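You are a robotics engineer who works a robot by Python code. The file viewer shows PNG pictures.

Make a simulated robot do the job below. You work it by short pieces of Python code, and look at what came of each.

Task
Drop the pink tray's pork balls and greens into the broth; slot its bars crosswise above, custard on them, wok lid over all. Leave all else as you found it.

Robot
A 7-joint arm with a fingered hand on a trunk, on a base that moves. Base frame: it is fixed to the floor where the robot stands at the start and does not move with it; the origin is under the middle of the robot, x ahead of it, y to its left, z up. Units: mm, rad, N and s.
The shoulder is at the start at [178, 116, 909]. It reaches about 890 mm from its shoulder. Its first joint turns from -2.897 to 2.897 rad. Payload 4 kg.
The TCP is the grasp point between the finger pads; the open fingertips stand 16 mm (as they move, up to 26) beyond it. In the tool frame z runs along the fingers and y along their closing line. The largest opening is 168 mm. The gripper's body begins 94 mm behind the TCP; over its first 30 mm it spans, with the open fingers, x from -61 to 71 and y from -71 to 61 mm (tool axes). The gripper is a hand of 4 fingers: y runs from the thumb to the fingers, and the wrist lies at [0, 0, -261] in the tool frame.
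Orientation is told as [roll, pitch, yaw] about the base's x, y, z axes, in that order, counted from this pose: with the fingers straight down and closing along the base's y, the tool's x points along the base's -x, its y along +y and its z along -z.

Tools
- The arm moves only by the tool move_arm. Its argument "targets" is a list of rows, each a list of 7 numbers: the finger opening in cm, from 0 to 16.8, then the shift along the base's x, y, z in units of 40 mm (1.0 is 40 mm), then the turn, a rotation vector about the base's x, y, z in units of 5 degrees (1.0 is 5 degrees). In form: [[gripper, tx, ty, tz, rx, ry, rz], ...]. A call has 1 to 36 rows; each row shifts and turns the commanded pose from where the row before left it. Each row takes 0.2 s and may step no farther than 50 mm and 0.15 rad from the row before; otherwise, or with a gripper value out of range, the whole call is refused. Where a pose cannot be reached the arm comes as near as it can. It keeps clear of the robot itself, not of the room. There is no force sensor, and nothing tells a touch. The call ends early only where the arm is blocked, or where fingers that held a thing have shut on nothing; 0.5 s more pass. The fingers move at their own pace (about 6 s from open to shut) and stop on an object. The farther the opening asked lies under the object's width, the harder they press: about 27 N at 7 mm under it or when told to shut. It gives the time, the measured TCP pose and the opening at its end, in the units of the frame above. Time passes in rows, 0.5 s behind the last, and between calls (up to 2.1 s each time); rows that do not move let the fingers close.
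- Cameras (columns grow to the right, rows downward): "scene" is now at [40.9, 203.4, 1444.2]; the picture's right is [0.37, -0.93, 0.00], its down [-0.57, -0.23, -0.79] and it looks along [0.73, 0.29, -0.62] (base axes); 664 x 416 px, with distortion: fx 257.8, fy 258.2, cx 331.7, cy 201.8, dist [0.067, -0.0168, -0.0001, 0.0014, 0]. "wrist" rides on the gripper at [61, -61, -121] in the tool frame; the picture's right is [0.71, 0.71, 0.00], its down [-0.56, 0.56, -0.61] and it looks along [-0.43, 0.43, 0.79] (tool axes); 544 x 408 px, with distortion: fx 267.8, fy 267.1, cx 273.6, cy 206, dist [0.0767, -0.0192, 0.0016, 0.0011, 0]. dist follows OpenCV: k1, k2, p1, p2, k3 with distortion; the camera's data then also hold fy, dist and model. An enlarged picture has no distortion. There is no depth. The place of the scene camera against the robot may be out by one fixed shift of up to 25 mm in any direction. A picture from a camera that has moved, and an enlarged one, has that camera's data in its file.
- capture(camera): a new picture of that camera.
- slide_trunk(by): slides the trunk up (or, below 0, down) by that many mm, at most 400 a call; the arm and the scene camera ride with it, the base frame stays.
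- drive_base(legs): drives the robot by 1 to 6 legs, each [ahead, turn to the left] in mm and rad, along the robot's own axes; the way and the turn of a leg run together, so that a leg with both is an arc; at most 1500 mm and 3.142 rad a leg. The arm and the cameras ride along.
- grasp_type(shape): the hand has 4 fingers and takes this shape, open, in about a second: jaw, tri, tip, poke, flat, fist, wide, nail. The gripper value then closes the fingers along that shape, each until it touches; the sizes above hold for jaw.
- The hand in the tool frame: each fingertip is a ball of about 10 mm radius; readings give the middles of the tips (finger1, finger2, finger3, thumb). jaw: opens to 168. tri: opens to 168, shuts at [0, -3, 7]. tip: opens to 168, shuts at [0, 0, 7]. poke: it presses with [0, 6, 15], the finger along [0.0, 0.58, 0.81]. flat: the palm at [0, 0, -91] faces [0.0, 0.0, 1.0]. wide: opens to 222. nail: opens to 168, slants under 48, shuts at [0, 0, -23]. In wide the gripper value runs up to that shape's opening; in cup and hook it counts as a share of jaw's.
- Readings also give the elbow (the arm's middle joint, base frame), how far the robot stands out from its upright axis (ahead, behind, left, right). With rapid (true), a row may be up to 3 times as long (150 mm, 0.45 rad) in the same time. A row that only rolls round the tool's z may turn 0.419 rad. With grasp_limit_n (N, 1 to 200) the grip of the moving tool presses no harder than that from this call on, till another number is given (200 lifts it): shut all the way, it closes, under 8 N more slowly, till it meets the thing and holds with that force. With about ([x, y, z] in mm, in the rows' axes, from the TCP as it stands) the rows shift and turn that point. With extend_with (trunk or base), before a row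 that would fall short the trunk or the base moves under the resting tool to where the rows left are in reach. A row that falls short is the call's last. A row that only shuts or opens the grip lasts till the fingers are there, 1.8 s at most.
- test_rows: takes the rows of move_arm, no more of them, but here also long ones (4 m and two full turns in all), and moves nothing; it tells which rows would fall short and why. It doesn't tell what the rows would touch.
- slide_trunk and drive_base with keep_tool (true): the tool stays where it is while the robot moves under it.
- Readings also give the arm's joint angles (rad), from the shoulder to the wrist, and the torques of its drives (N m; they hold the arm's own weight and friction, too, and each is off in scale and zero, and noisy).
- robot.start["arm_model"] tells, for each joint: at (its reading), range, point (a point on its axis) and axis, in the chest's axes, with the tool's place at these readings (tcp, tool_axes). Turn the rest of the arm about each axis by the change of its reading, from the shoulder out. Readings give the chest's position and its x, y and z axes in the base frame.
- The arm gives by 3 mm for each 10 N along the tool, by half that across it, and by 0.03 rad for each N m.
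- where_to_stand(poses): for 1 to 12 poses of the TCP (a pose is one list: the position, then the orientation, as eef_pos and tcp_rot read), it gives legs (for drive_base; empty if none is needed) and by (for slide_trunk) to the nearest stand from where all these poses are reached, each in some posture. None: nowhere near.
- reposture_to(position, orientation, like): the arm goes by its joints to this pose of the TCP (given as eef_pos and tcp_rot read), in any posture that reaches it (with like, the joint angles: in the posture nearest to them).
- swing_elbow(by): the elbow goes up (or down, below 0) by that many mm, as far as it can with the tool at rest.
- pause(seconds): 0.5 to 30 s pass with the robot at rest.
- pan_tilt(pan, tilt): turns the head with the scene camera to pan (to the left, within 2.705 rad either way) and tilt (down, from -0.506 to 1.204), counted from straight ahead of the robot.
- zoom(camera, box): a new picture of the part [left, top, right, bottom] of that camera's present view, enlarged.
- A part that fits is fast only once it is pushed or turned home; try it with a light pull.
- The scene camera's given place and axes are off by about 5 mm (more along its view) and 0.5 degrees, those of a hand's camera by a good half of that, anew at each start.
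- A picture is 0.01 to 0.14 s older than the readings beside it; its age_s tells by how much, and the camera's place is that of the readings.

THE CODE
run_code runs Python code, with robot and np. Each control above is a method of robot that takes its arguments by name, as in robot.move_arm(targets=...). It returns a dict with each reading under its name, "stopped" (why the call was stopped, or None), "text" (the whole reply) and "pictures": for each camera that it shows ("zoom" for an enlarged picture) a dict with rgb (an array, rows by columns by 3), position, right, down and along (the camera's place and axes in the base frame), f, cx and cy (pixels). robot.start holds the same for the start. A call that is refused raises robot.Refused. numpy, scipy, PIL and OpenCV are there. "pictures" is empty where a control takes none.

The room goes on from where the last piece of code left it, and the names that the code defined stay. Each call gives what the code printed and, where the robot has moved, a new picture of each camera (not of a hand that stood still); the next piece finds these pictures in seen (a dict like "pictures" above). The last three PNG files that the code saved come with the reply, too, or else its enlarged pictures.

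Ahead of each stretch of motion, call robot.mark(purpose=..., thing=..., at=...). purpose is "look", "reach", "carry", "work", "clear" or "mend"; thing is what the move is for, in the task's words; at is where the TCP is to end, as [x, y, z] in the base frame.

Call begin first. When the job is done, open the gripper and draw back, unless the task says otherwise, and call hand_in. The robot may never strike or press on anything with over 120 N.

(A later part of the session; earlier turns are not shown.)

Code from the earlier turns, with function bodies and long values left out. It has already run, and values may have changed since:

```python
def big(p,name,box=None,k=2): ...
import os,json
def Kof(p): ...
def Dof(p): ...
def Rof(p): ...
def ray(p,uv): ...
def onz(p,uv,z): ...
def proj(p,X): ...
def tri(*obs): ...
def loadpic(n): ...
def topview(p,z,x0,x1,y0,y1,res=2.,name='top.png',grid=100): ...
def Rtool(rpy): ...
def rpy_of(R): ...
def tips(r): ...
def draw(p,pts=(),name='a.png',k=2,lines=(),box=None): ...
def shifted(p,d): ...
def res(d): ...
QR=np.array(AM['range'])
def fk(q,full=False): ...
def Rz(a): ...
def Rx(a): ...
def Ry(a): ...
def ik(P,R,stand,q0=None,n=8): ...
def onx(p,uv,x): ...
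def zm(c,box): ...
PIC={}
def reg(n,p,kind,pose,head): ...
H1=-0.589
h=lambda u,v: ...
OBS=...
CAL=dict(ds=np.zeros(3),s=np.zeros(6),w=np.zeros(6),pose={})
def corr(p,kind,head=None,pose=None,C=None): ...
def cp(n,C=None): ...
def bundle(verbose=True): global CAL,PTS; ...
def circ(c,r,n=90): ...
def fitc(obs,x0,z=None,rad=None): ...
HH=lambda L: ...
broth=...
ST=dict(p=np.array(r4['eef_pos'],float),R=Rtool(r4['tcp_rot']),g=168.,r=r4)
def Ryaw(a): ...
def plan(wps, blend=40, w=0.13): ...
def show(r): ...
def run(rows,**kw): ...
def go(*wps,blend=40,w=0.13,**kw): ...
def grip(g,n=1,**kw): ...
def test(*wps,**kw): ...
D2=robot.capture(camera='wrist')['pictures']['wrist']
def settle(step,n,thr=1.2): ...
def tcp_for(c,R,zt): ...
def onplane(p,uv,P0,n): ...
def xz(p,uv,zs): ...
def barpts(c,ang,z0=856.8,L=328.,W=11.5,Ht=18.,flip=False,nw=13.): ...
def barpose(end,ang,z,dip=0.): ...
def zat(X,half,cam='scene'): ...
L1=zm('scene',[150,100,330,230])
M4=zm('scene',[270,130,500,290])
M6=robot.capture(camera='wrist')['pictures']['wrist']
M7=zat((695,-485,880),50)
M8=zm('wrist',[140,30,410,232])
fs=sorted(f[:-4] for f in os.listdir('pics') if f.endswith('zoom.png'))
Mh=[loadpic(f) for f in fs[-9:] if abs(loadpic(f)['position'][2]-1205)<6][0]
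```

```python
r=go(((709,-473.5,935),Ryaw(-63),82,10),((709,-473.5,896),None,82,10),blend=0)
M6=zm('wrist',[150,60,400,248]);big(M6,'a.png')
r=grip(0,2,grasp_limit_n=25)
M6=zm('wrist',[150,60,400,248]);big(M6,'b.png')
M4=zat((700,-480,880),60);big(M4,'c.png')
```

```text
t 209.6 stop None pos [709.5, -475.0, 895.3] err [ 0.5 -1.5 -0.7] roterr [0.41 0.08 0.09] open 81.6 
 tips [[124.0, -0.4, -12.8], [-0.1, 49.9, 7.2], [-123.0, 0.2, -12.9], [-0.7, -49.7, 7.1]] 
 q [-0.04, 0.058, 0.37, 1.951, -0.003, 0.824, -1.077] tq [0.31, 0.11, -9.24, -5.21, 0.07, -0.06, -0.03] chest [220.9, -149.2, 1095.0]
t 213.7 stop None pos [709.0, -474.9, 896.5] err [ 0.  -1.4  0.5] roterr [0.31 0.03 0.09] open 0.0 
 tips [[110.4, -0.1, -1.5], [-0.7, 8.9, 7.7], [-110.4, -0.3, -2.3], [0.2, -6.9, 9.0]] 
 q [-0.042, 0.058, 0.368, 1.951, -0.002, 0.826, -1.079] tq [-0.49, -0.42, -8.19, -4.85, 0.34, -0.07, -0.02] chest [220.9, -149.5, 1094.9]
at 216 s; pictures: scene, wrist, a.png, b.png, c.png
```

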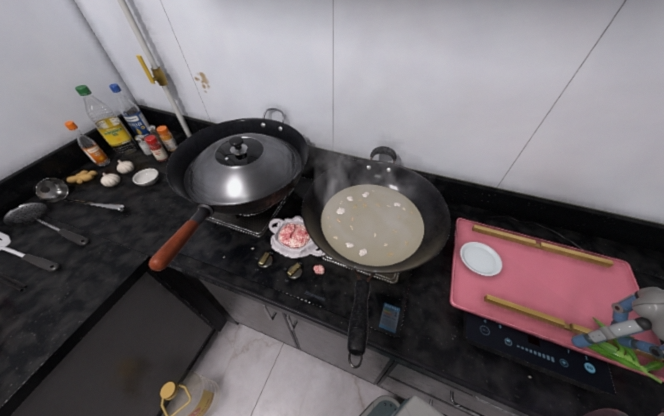

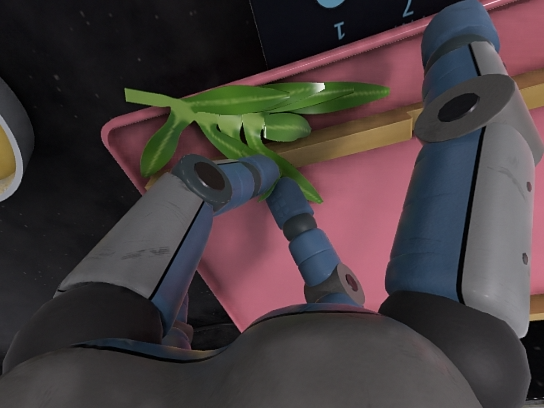

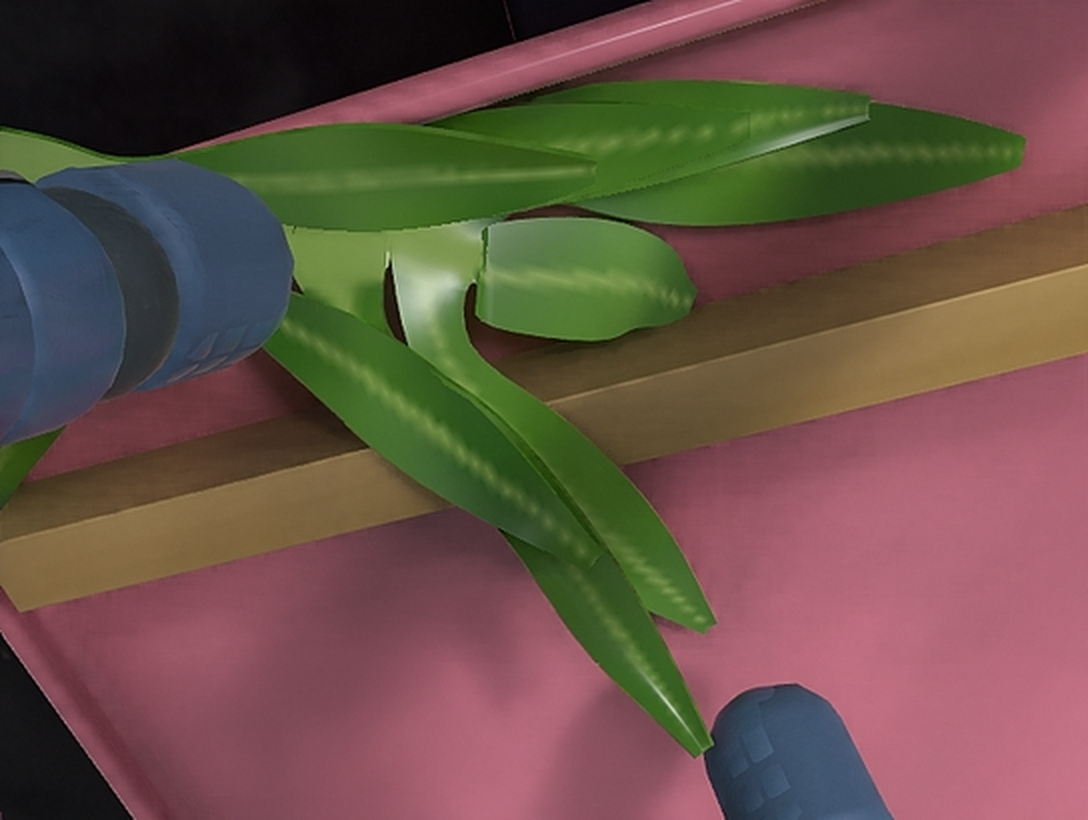

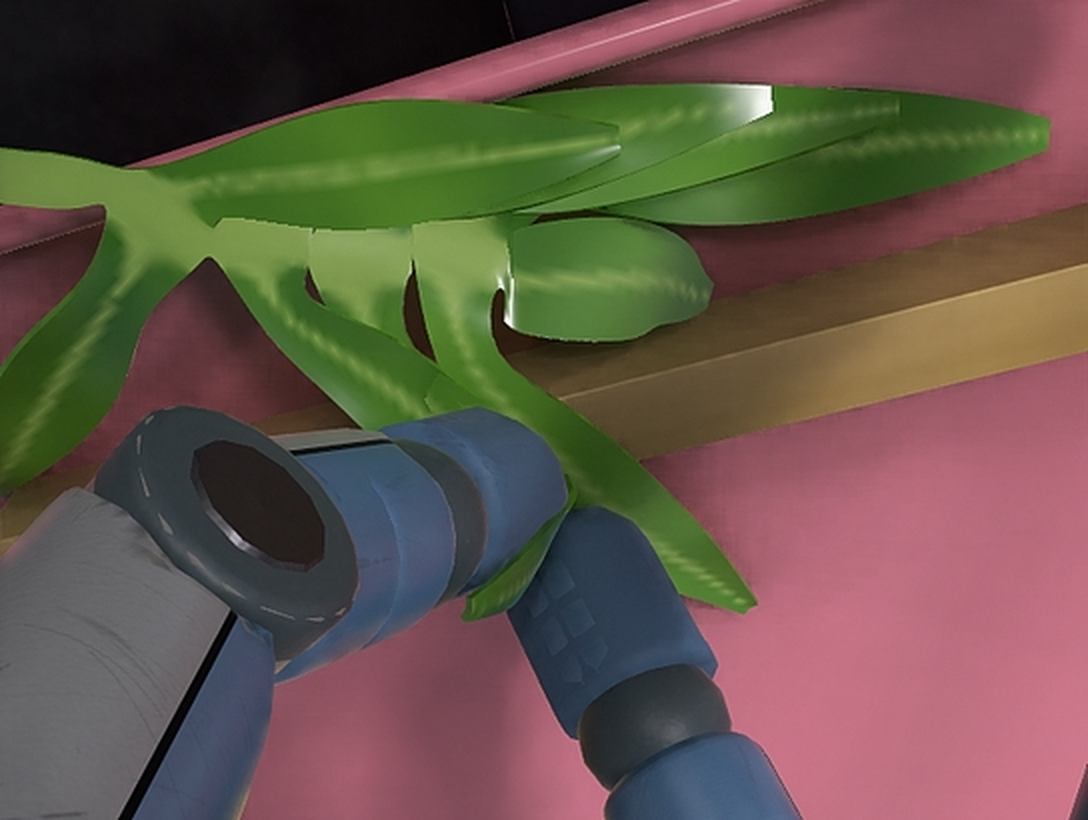

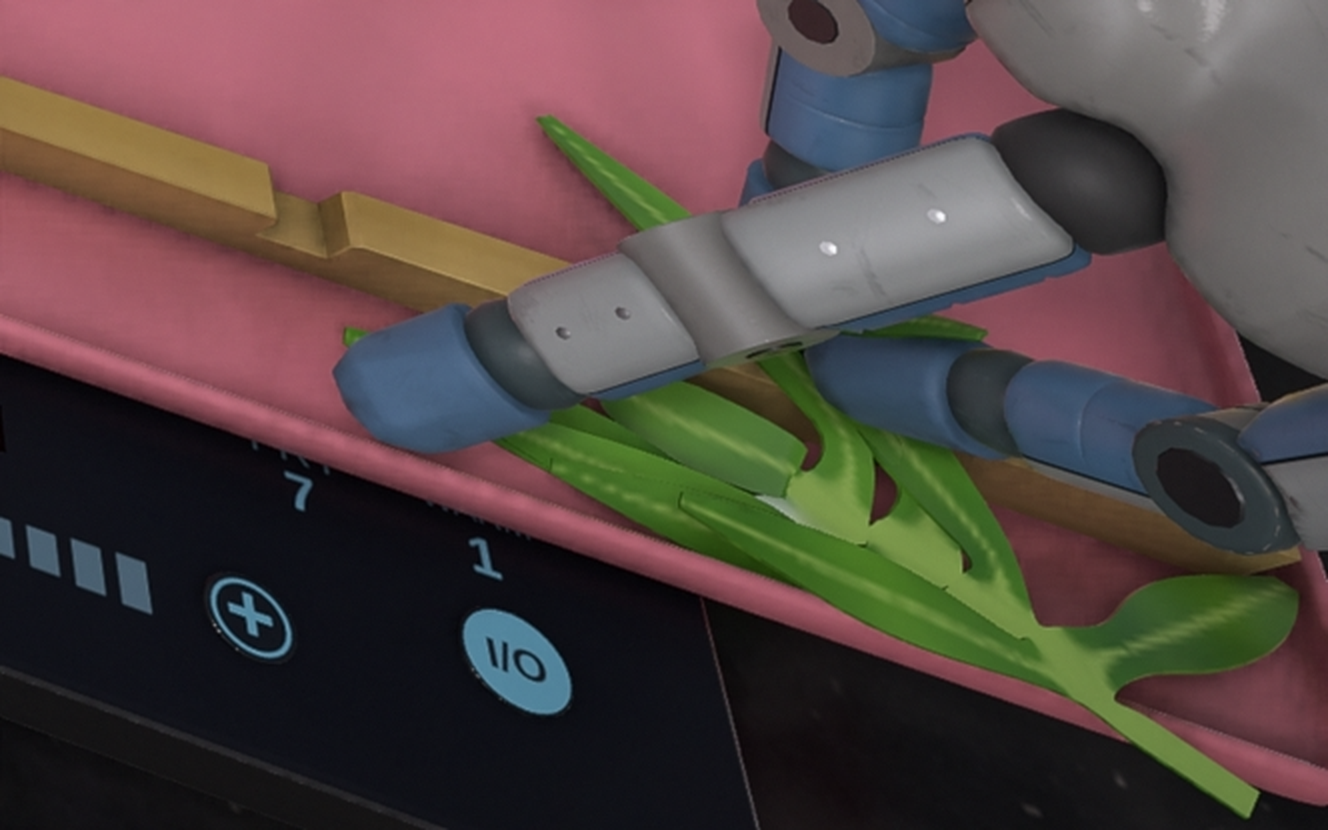

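```python
robot.mark(purpose="carry", thing="greens", at=[850,80,950])
r=go(((703,-476,945),None,None,9),((712,-460,1020),None,None,16),blend=25)
M6=zm('wrist',[110,0,450,255]);big(M6,'b.png')
```

```text
t 219.8 stop None pos [712.7, -460.2, 1019.5] err [ 0.7 -0.2 -0.5] roterr [ 0.   -0.13  0.09] open 0.0 
 tips [[97.5, 0.1, 4.7], [-0.5, 12.5, 10.1], [-96.8, -0.1, 4.5], [0.3, -2.0, 6.6]] 
 q [-0.054, 0.04, 0.148, 1.78, -0.003, 1.213, -1.044] tq [0.36, 0.25, -7.96, -6.3, -0.04, 0.21, -0.05] chest [220.9, -149.2, 1095.0]
at 221 s; pictures: scene, wrist, b.png
```

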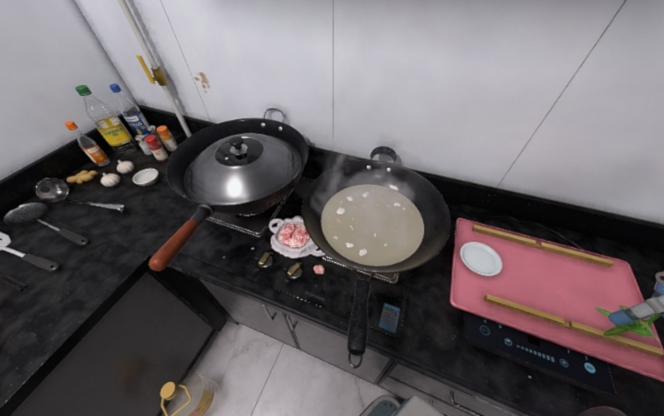

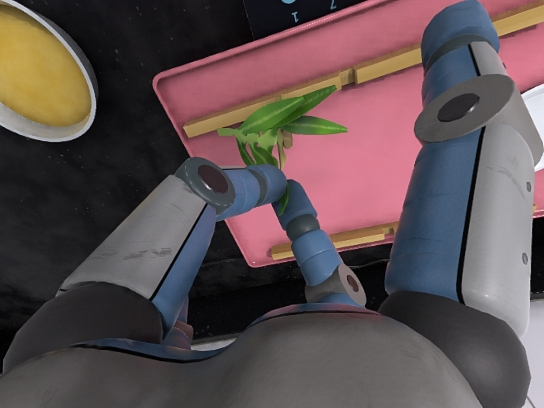

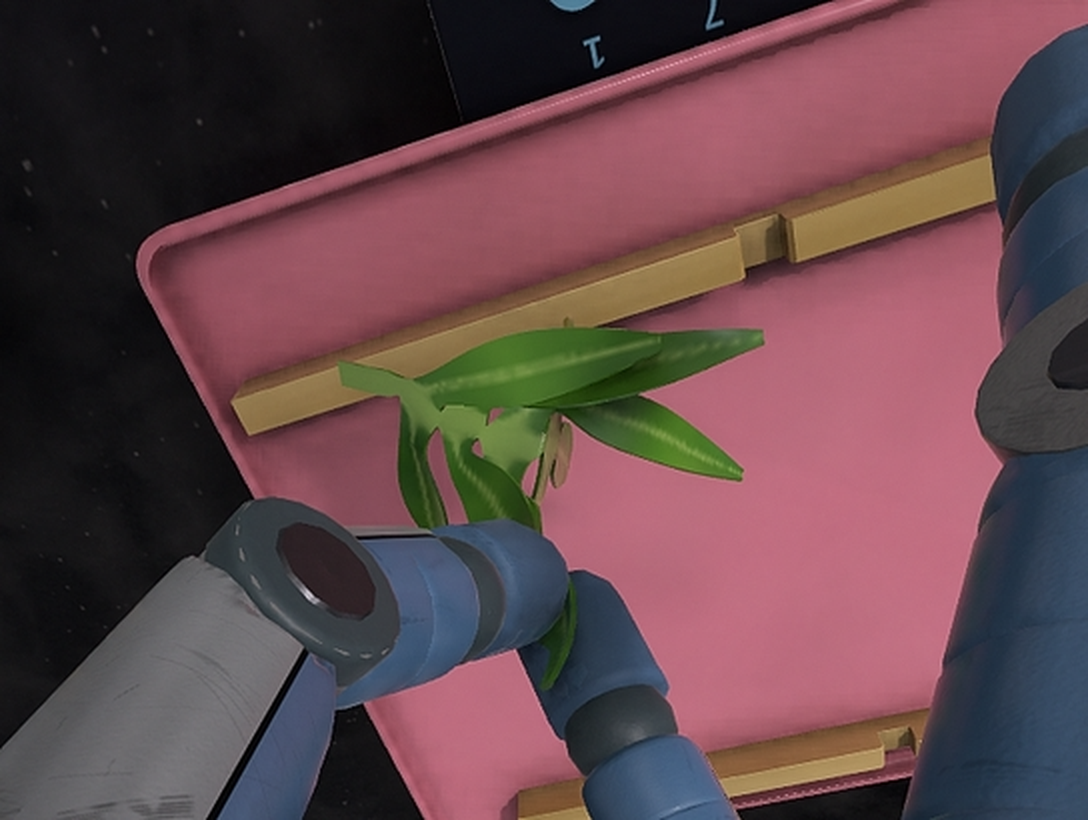

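```python
r=go(((770,-260,1110),None,None,32),((805,-60,1110),None,None,32),((830,65,1055),Ryaw(-55),None,28),((860,95,950),None,None,22),blend=50)
M4=zm('scene',[270,130,500,290]);big(M4,'a.png')
robot.mark(purpose="clear", thing="greens", at=[800,-120,1010])
r=grip(40,1,grasp_limit_n=200)
r=go(((850,75,1015),None,100,28),((800,-60,1020),Ryaw(-47),150,38),blend=45)
N0=zm('scene',[270,140,480,290]);big(N0,'b.png')
```

```text
t 229.0 stop None pos [858.0, 93.5, 948.7] err [-2.  -1.5 -1.3] roterr [0.25 0.04 0.17] open 0.0 
 tips [[97.5, 0.1, 4.7], [0.2, 12.2, 9.8], [-96.8, -0.1, 4.5], [0.6, -1.4, 5.6]] 
 q [-0.899, -0.173, 0.735, 1.148, -0.009, 1.26, -0.122] tq [0.78, -0.44, -12.96, -6.26, 0.05, -0.03, -0.07] chest [221.0, -149.0, 1094.2]
t 230.3 stop None pos [858.0, 93.3, 949.0] err [-2.  -1.7 -1. ] roterr [0.25 0.04 0.17] open 39.4 
 tips [[124.1, 0.0, -12.8], [-0.3, 30.6, 7.5], [-124.0, 0.1, -11.1], [0.7, -30.3, 7.8]] 
 q [-0.897, -0.175, 0.733, 1.15, -0.009, 1.258, -0.122] tq [0.3, 0.0, -12.55, -6.6, -0.03, 0.1, -0.03] chest [221.0, -149.0, 1094.2]
t 232.7 stop None pos [797.8, -61.2, 1018.4] err [-2.2 -1.2 -1.6] roterr [ 0.11 -0.29  0.08] open 149.0 
 tips [[123.7, 0.1, -13.5], [0.7, 83.7, 7.0], [-124.0, 0.1, -11.1], [0.0, -84.4, 6.0]] 
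 q [-0.682, -0.188, 0.222, 1.688, -0.002, 1.227, -0.466] tq [0.43, -0.13, -8.48, -6.79, 0.1, 0.22, -0.07] chest [221.0, -148.9, 1094.8]
at 233 s; pictures: scene, wrist, a.png, b.png
```

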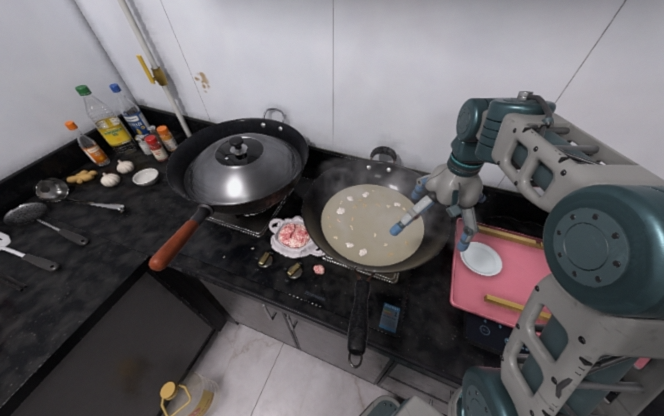

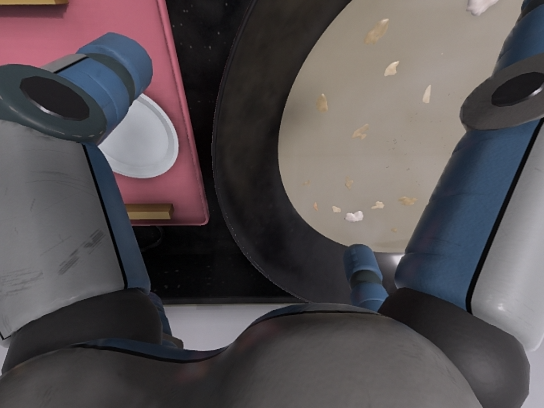

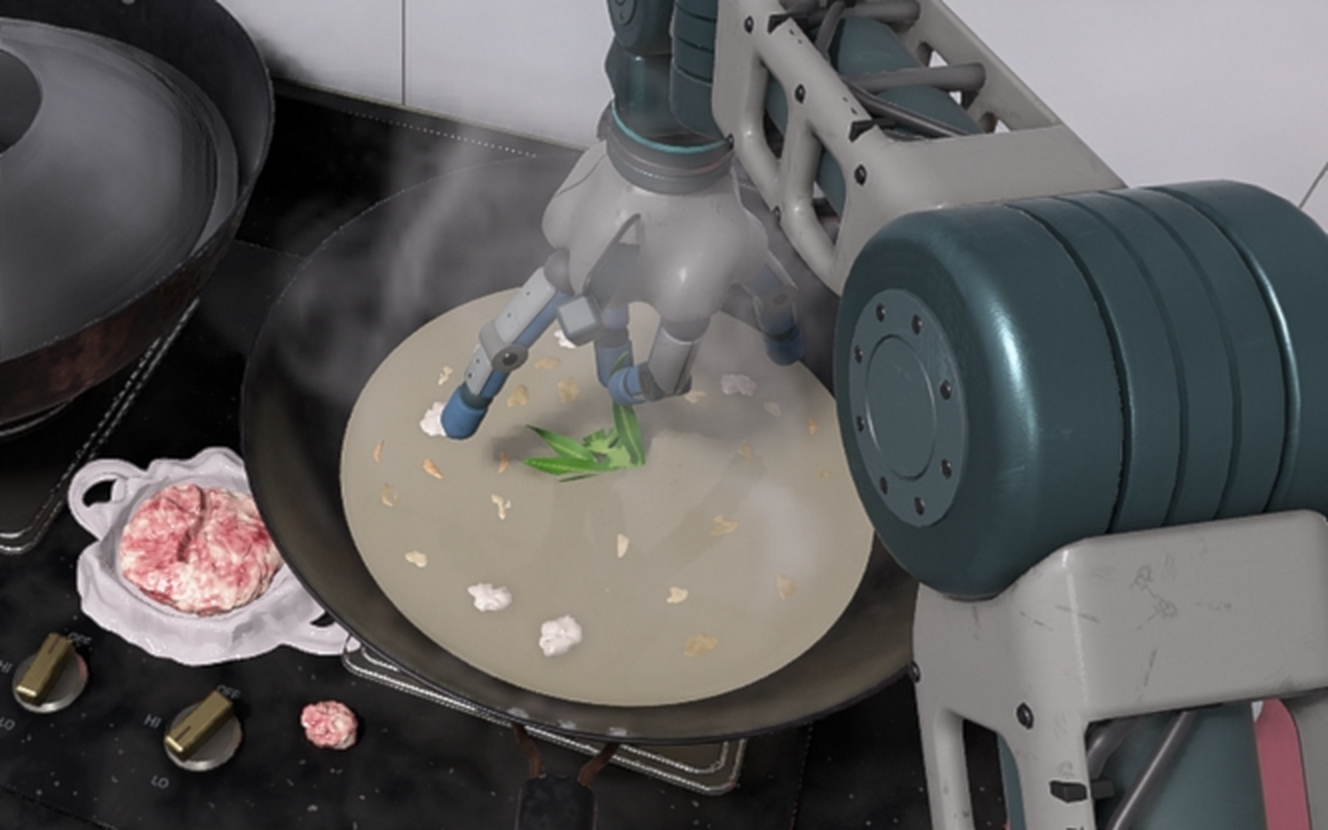

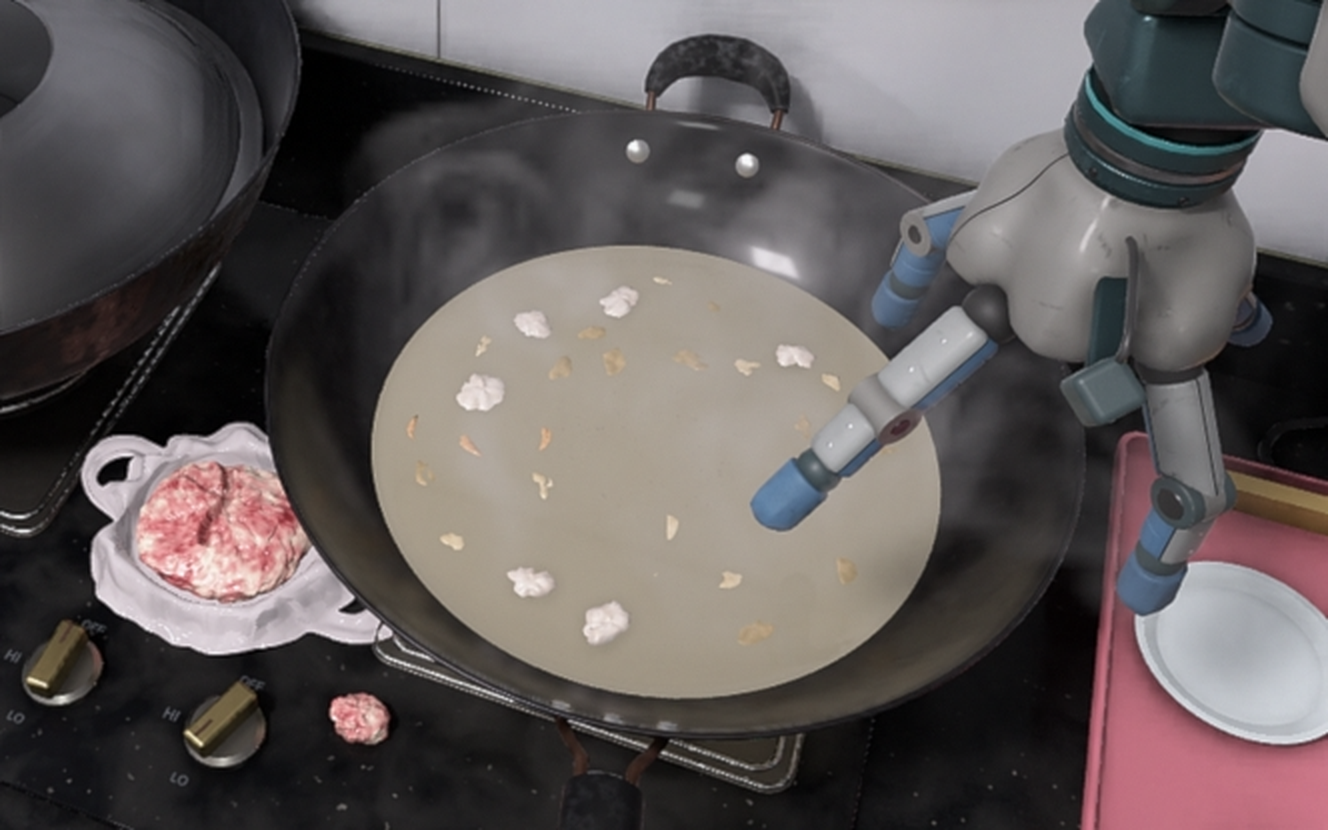

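```python
N1=zm('wrist',[130,0,530,300]);reg('N1',N1,'w','w24',H1);reg('N0',N0,'s','s5',H1)
OBS['rivL'].append(('N0',h(637,151)));OBS['rivR'].append(('N0',h(747,165)));OBS['io'].append(('M7',h(362,672)))
for k in [k for k,d in PIC.items() if k in('G7','G10','G12','G3','G4','K1','M5','M8','Mh','J1')]: del PIC[k]
bundle(False);print(CAL['pose']['s5'],CAL['pose']['s4'])
from scipy.ndimage import map_coordinates
def edgepts(p,c,rad,span=9,thr=25,sign=-1):
    g=p['rgb'].astype(float);out=[];Hh,Ww=g.shape[:2]
    for a in np.linspace(0,2*np.pi,120,endpoint=False):
        rr=np.linspace(rad-span,rad+span,73);P=np.c_[c[0]+rr*np.cos(a),c[1]+rr*np.sin(a),np.full(73,c[2])]
        if ((P-p['position'])@p['along']).min()<20: continue
        u=proj(p,P)
        if u.min()<2 or u[:,0].max()>Ww-3 or u[:,1].max()>Hh-3: continue
        v=np.array([map_coordinates(g[...,k],[u[:,1],u[:,0]],order=1) for k in range(3)])
        if v[0,:6].mean()<115 or v[0,:6].mean()-v[2,:6].mean()<8 or v[2,-6:].mean()-v[0,-6:].mean()>10 or v[0,:6].mean()-v[0,-6:].mean()<45: continue
        d=-np.convolve(v[0]+v[1],[1,1,0,-1,-1],'same');d[:4]=0;d[-4:]=0;i=d.argmax()
        out.append(tuple(u[i]))
    return out
obs=[(cp(n),edgepts(cp(n),broth[0],broth[0][3])) for n in ('N0','L2','A3','A4','E1','N1')]+[(corr(D2,'w'),edgepts(corr(D2,'w'),broth[0],broth[0][3]))]
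print([len(o[1]) for o in obs]);broth=fitc(obs,broth[0]);print(broth)
for o in obs: print(fitc([o],broth[0],z=broth[0][2],rad=broth[0][3]))
wokrim=fitc([(cp('A3'),HH([(220,545),(240,440),(270,378),(470,195),(760,113),(880,124),(1030,210),(1096,370),(1070,495),(1000,603),(900,692),(700,786),(560,806),(400,780),(270,695)])),(cp('A4'),HH([(700,47),(580,63),(420,129),(300,213),(230,310),(193,460),(240,597),(380,695),(540,725)])),(cp('N0'),HH([(266,380),(330,225),(560,114),(700,113),(900,180),(1085,465),(1000,638),(700,738),(400,635)])),(cp('E1'),HH([(142,510),(300,197),(440,100),(210,700)])),(corr(seen['wrist'],'w'),[(211,145),(243,0),(262,276)])],[850,90,950,200]);print('rim',wokrim)
draw(cp('N1'),lines=[circ(x[0],x[0][3]) for x in (wokrim,broth)],name='a.png');big(L1,'b.png')
```

```text
ds [ -4.741  -2.194 -14.073] s [ 2.523  0.305 -4.922 -0.002  0.01   0.001] w [ 0.626  1.564  3.658 -0.001  0.001  0.001] cost 41.00148400164659
[-0.16  -0.226  0.056  0.    -0.001 -0.001] [ 0.044 -1.099 -0.124  0.    -0.001  0.001]
[107, 112, 102, 80, 65, 37, 23]
(array([842.8,  97.6, 887.9, 154.6]), 0.87)
(array([843.1,  97.9, 887.9, 154.6]), 0.26)
(array([843.1,  97.7, 887.9, 154.6]), 0.3)
(array([842.3,  97.4, 887.9, 154.6]), 0.22)
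(array([842.3,  97.4, 887.9, 154.6]), 0.86)
(array([842.8,  97.3, 887.9, 154.6]), 0.53)
(array([842.2,  97.1, 887.9, 154.6]), 0.12)
(array([843.6, 100.3, 887.9, 154.6]), 2.1)
rim (array([842.1,  96.7, 953.3, 207.4]), 1.18)
at 233 s; pictures: a.png, b.png
```

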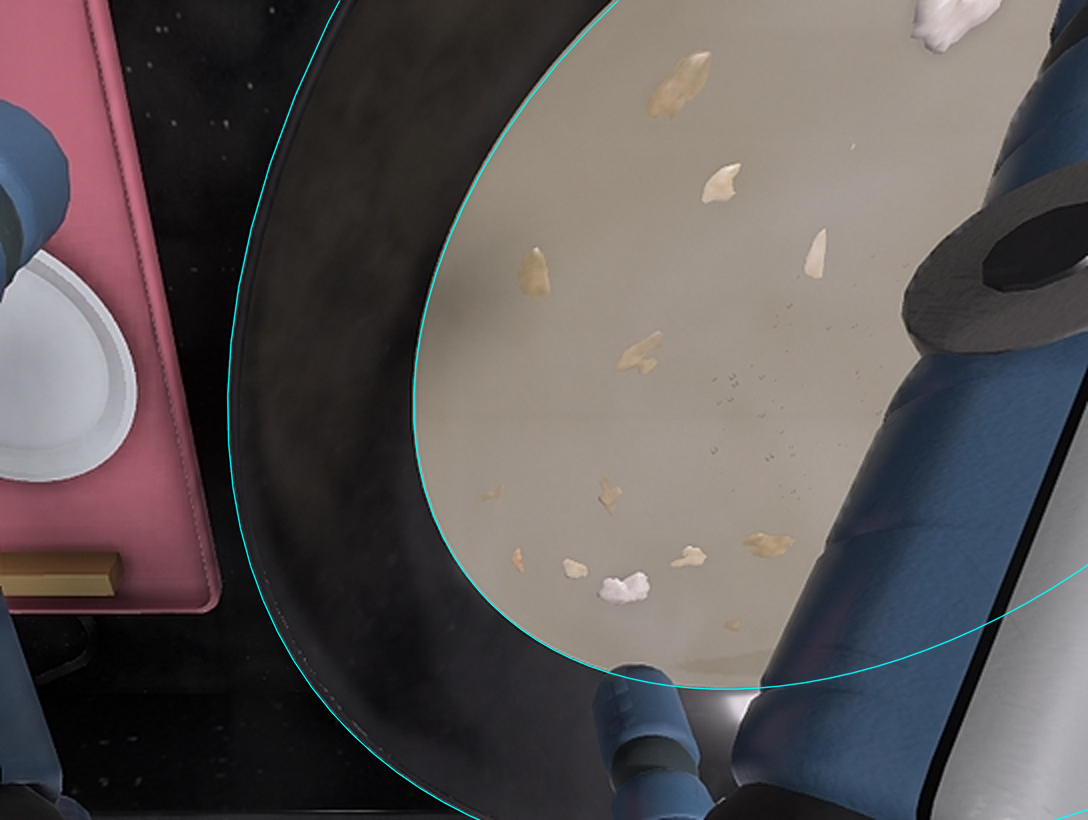

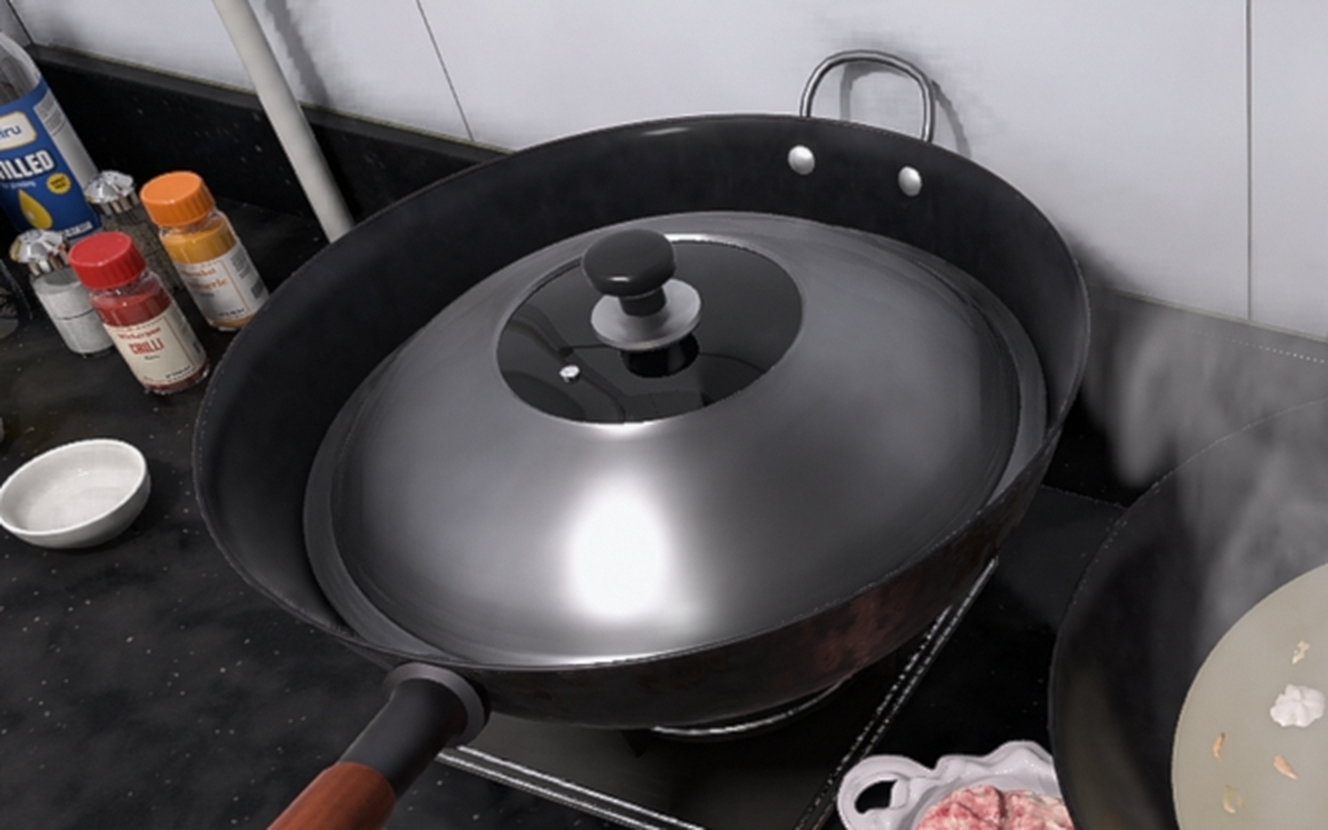

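```python
print(ST['p'],ST['g'])
r=robot.capture(camera='scene'); ps=r['pictures']['scene']
big(ps,'a.png')
r=robot.capture(camera='wrist'); pw=r['pictures']['wrist']
big(pw,'b.png')
print(r['text'])
```

```text
[ 800.  -60. 1020.] 150.0
taken
at 233 s; pictures: a.png, b.png
```

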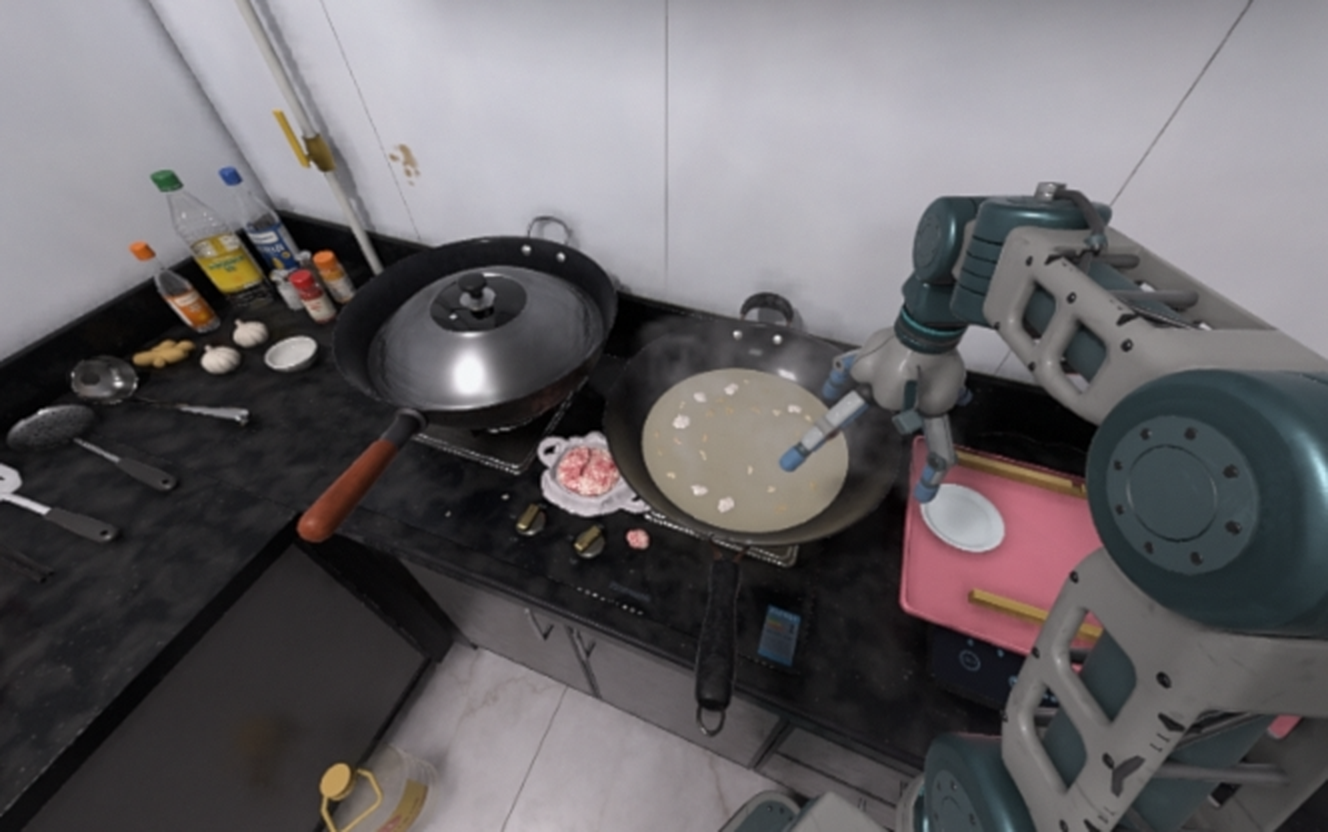

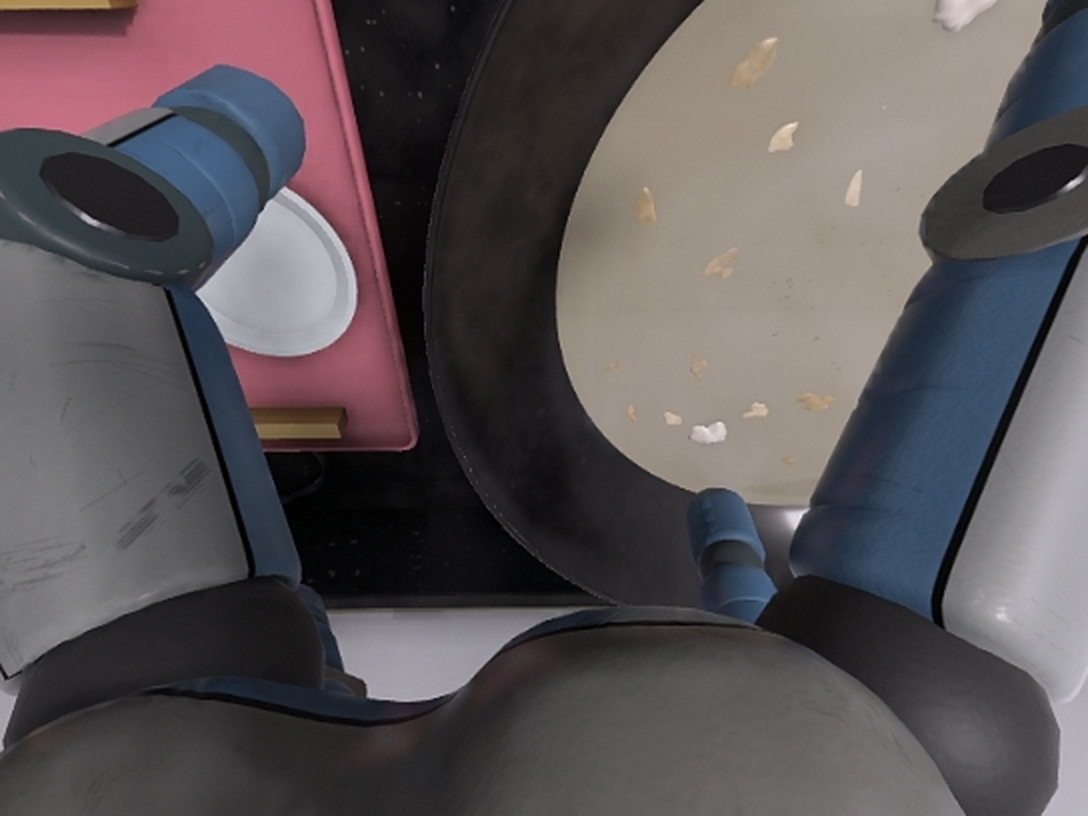

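```python
z1=zm('scene',[465,275,565,338]); reg('F1s',z1,'s','s5',H1)
z2=zm('wrist',[0,0,120,90]); z3=zm('wrist',[110,170,230,260])
draw(cp('F1s'),name='a.png',lines=barpts((708,-386),88))
draw(corr(z2,'w'),name='b.png',lines=barpts((708,-386),88))
draw(corr(z3,'w'),name='c.png',lines=barpts((926.4,-362.3),88.3))
print(list(PIC.keys()))
```

```text
['Za', 'Zb', 'S0', 'Z1', 'Z2', 'Z4', 'Z5', 'Zh', 'Z3', 'Zw', 'Zl', 'A1', 'A3', 'A5', 'A6', 'S4', 'A2', 'A4', 'B1', 'B3', 'B2', 'C1a', 'C1b', 'C3', 'E1', 'A7', 'F1', 'G1', 'E2', 'G2', 'G6', 'G11', 'J2', 'L1', 'L2', 'M1', 'M2', 'M3', 'M4', 'M7', 'N1', 'N0', 'F1s']
at 233 s; pictures: a.png, b.png, c.png
```

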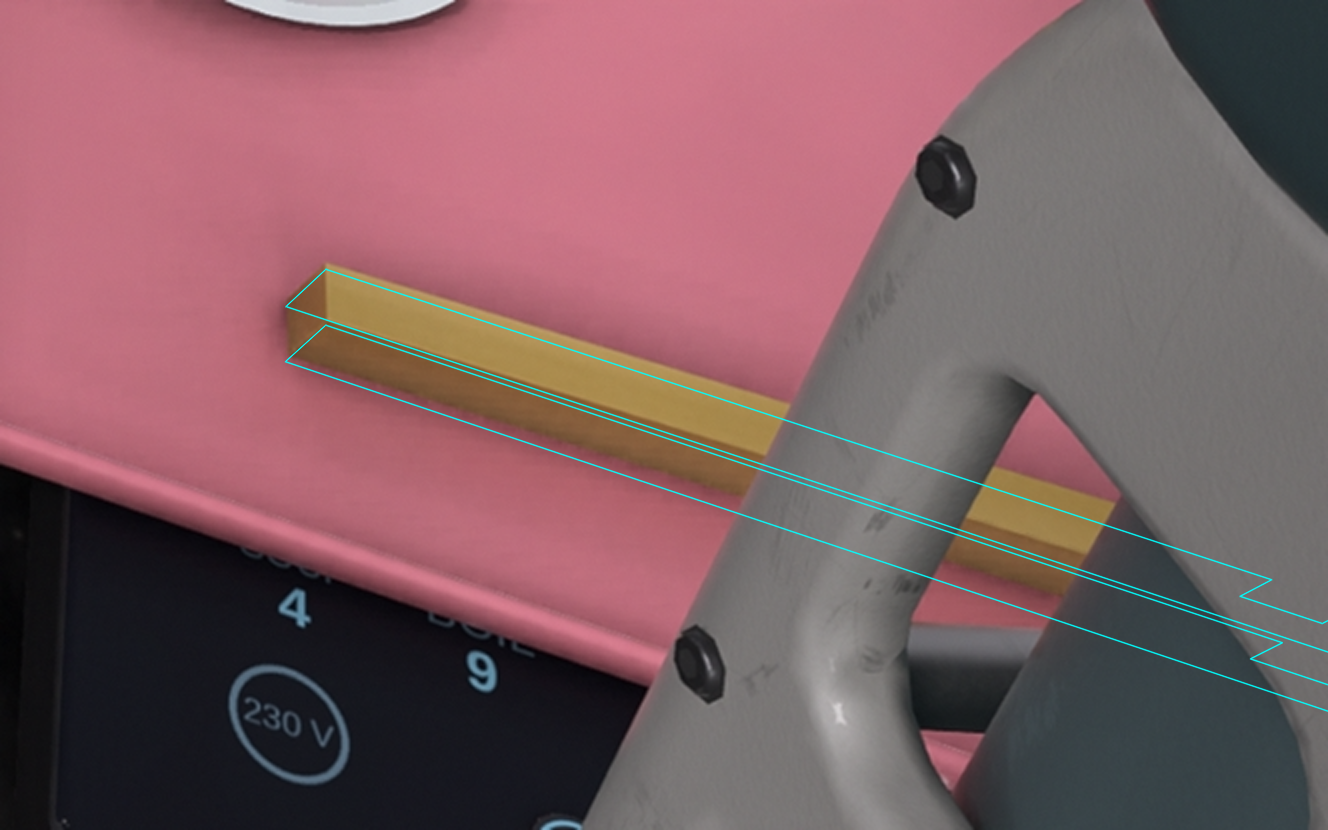

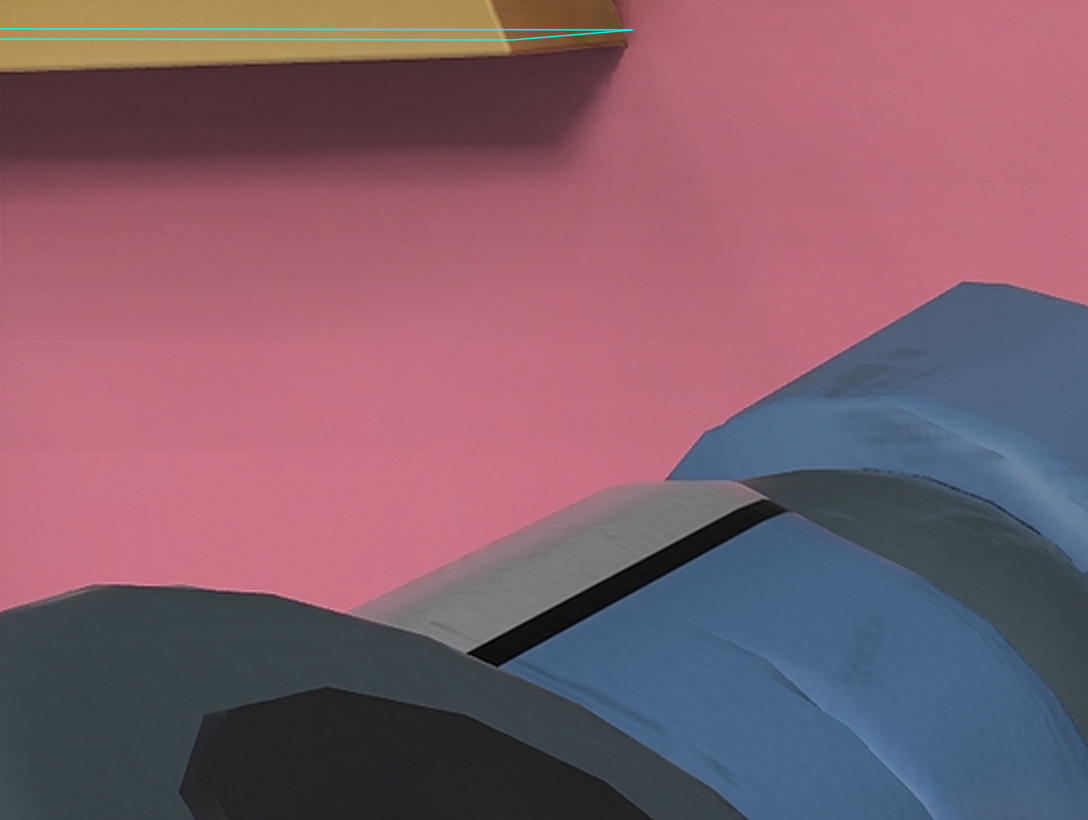

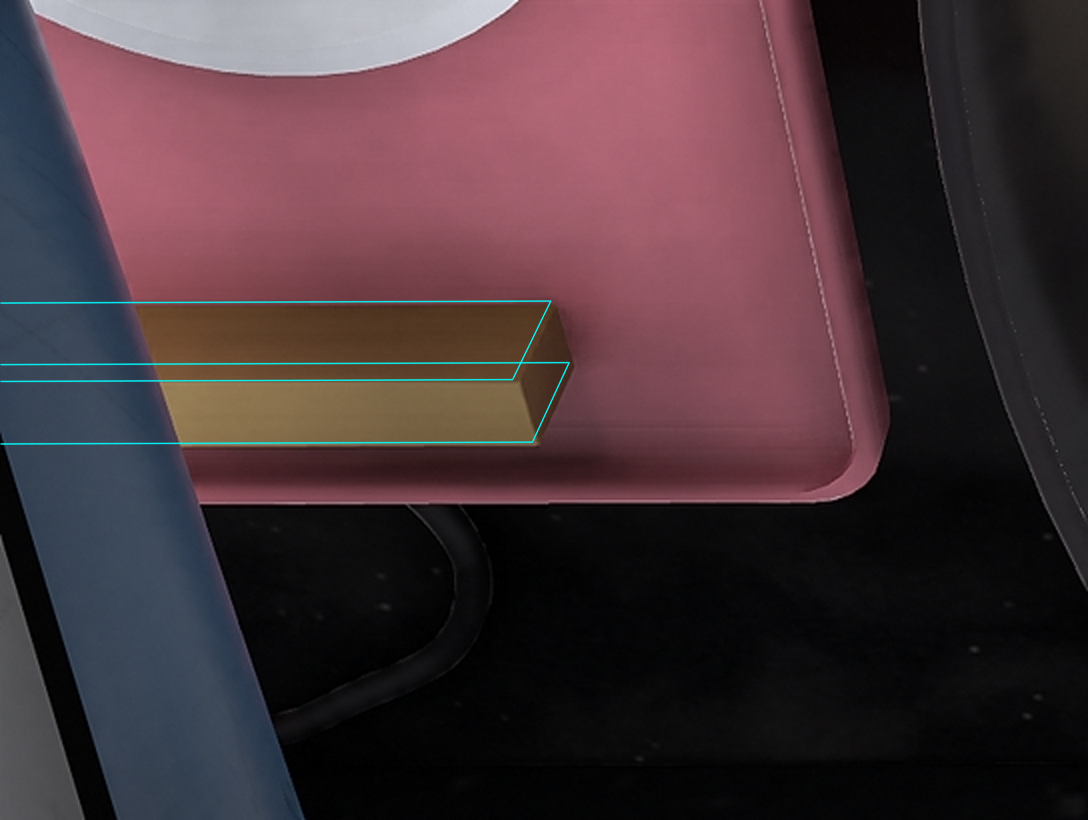

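```python
c=cp('F1s')
for uv in [(326,263),(326,320),(790,404),(766,457),(1113,503),(1086,557)]: print(onz(c,h(*uv),874.8).round(1))
c=corr(z2,'w')
for uv in [(511,55),(0,72)]: print(onz(c,h(*uv),874.8).round(1))
c=corr(z3,'w')
print('B',[onz(c,h(*uv),874.8).round(1) for uv in [(519,380),(539,445),(180,447)]])
print('rim',[onz(c,h(*uv),866).round(1) for uv in [(500,487),(500,503),(760,485)]], onz(c,h(700,430),857).round(1))
print(ST['r']['text'])
print(np.round(ST['R'],3)); print(np.round(Ryaw(-90),2), np.round(Ryaw(90),2))
print(QR)
```

```text
[ 720.7 -222.4  874.8]
[ 709.  -222.1  874.8]
[ 720.2 -302.4  874.8]
[ 708.1 -297.1  874.8]
[ 719.6 -355.4  874.8]
[ 707.5 -349.2  874.8]
[ 720.5 -222.9  874.8]
[ 720.2 -267.1  874.8]
B [array([ 925.7, -197.3,  874.8]), array([ 937.7, -197.7,  874.8]), array([ 936.3, -249. ,  874.8])]
rim [array([ 953.2, -210.4,  866. ]), array([ 956.3, -211.3,  866. ]), array([ 954.1, -171.6,  866. ])] [ 950.6 -182.   857. ]
time_s: 232.7
eef_pos: [797.8, -61.2, 1018.4]
tcp_rot: [0.005, -0.002, -0.819]
opening: 149.0
shape: tip
fingertips: [[123.7, 0.1, -13.5], [0.7, 83.7, 7.0], [-124.0, 0.1, -11.1], [0.0, -84.4, 6.0]]
joint angles: [-0.682, -0.188, 0.222, 1.688, -0.002, 1.227, -0.466]
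joint torques: [0.43, -0.13, -8.48, -6.79, 0.1, 0.22, -0.07]
elbow: [523.9, -140.9, 1341.1]
joints allow a turn about the tool's z of: [3.665, -2.618]
trunk travel left (down, up): [-578.0, 12.0]
robot x, y, heading: [222.9, -150.8, -0.589]
stands out: [566.0, 261.0, 489.0, 267.0]
chest position: [221.0, -148.9, 1094.8]
chest axes: [[0.8311, -0.5562, 0.0], [0.5562, 0.8311, -0.0003], [0.0002, 0.0002, 1.0]]
head pan, tilt: [0.92, 0.848]
[[-0.682  0.731 -0.   ]
 [ 0.731  0.682  0.   ]
 [-0.    -0.    -1.   ]]
[[-0.  1.  0.]
 [ 1.  0.  0.]
 [ 0.  0. -1.]] [[-0. -1.  0.]
 [-1.  0.  0.]
 [ 0.  0. -1.]]
[[-2.862  2.862]
 [-2.356  2.356]
 [-1.466  2.059]
 [ 0.035  2.566]
 [-1.466  1.466]
 [-2.007  2.007]
 [-3.002  3.002]]
at 233 s; pictures: none, as the robot has not moved
```

```python
FC=np.array([713.1,-386.3]);FA=89.4
PIN=np.array([714.6,-238.5,868.6])
Rp=lambda t: Rz(-0.6)@Rx(t)@Ryaw(-90)
T0=tcp_for(PIN,Rp(-18),8)
print(T0)
wp=[((740,-215,1010),Rz(0)@Rx(-8)@Ryaw(-80),26,12),(T0+[0,0,32],Rp(-18),26,10)]
test(*wp)
robot.mark(purpose='reach',thing='bar (front one), by its end',at=[float(v) for v in T0])
r=go(*wp)
pw=robot.capture(camera='wrist')['pictures']['wrist']
draw(corr(pw,'w'),tips(r),name='a.png',lines=barpts(FC,FA)+barpts((926.4,-362.3),88.3))
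z=zat(PIN+[0,0,20],45);draw(corr(z,'s',pose='s5'),tips(r),name='b.png',lines=barpts(FC,FA))
print(tips(r).round(1))
```

```text
[ 714.626 -236.028  876.208]
26 every row is in reach
fingertips at the last pose, as now bent (base frame): [[715.0, -114.0, 882.0], [798.0, -239.0, 901.0], [713.0, -351.0, 958.0], [630.0, -237.0, 902.0]]
t 238.3 stop None pos [714.0, -237.4, 905.3] err [-0.6 -1.4 -2.9] roterr [-0.11 -0.22  0.26] open 26.0 
 tips [[123.7, 0.1, -13.5], [-0.4, 21.9, 6.7], [-124.5, 0.1, -12.9], [0.0, -22.3, 7.2]] 
 q [-0.637, -0.129, 0.138, 2.32, 0.412, 0.696, -0.082] tq [0.38, -0.2, -6.27, -4.68, 0.73, -0.1, -0.02] chest [220.9, -149.1, 1094.8]
[[ 714.9 -115.6  879.7]
 [ 735.9 -240.   899.1]
 [ 713.2 -351.7  956.3]
 [ 691.7 -239.5  898.4]]
at 238 s; pictures: scene, wrist, a.png, b.png
```

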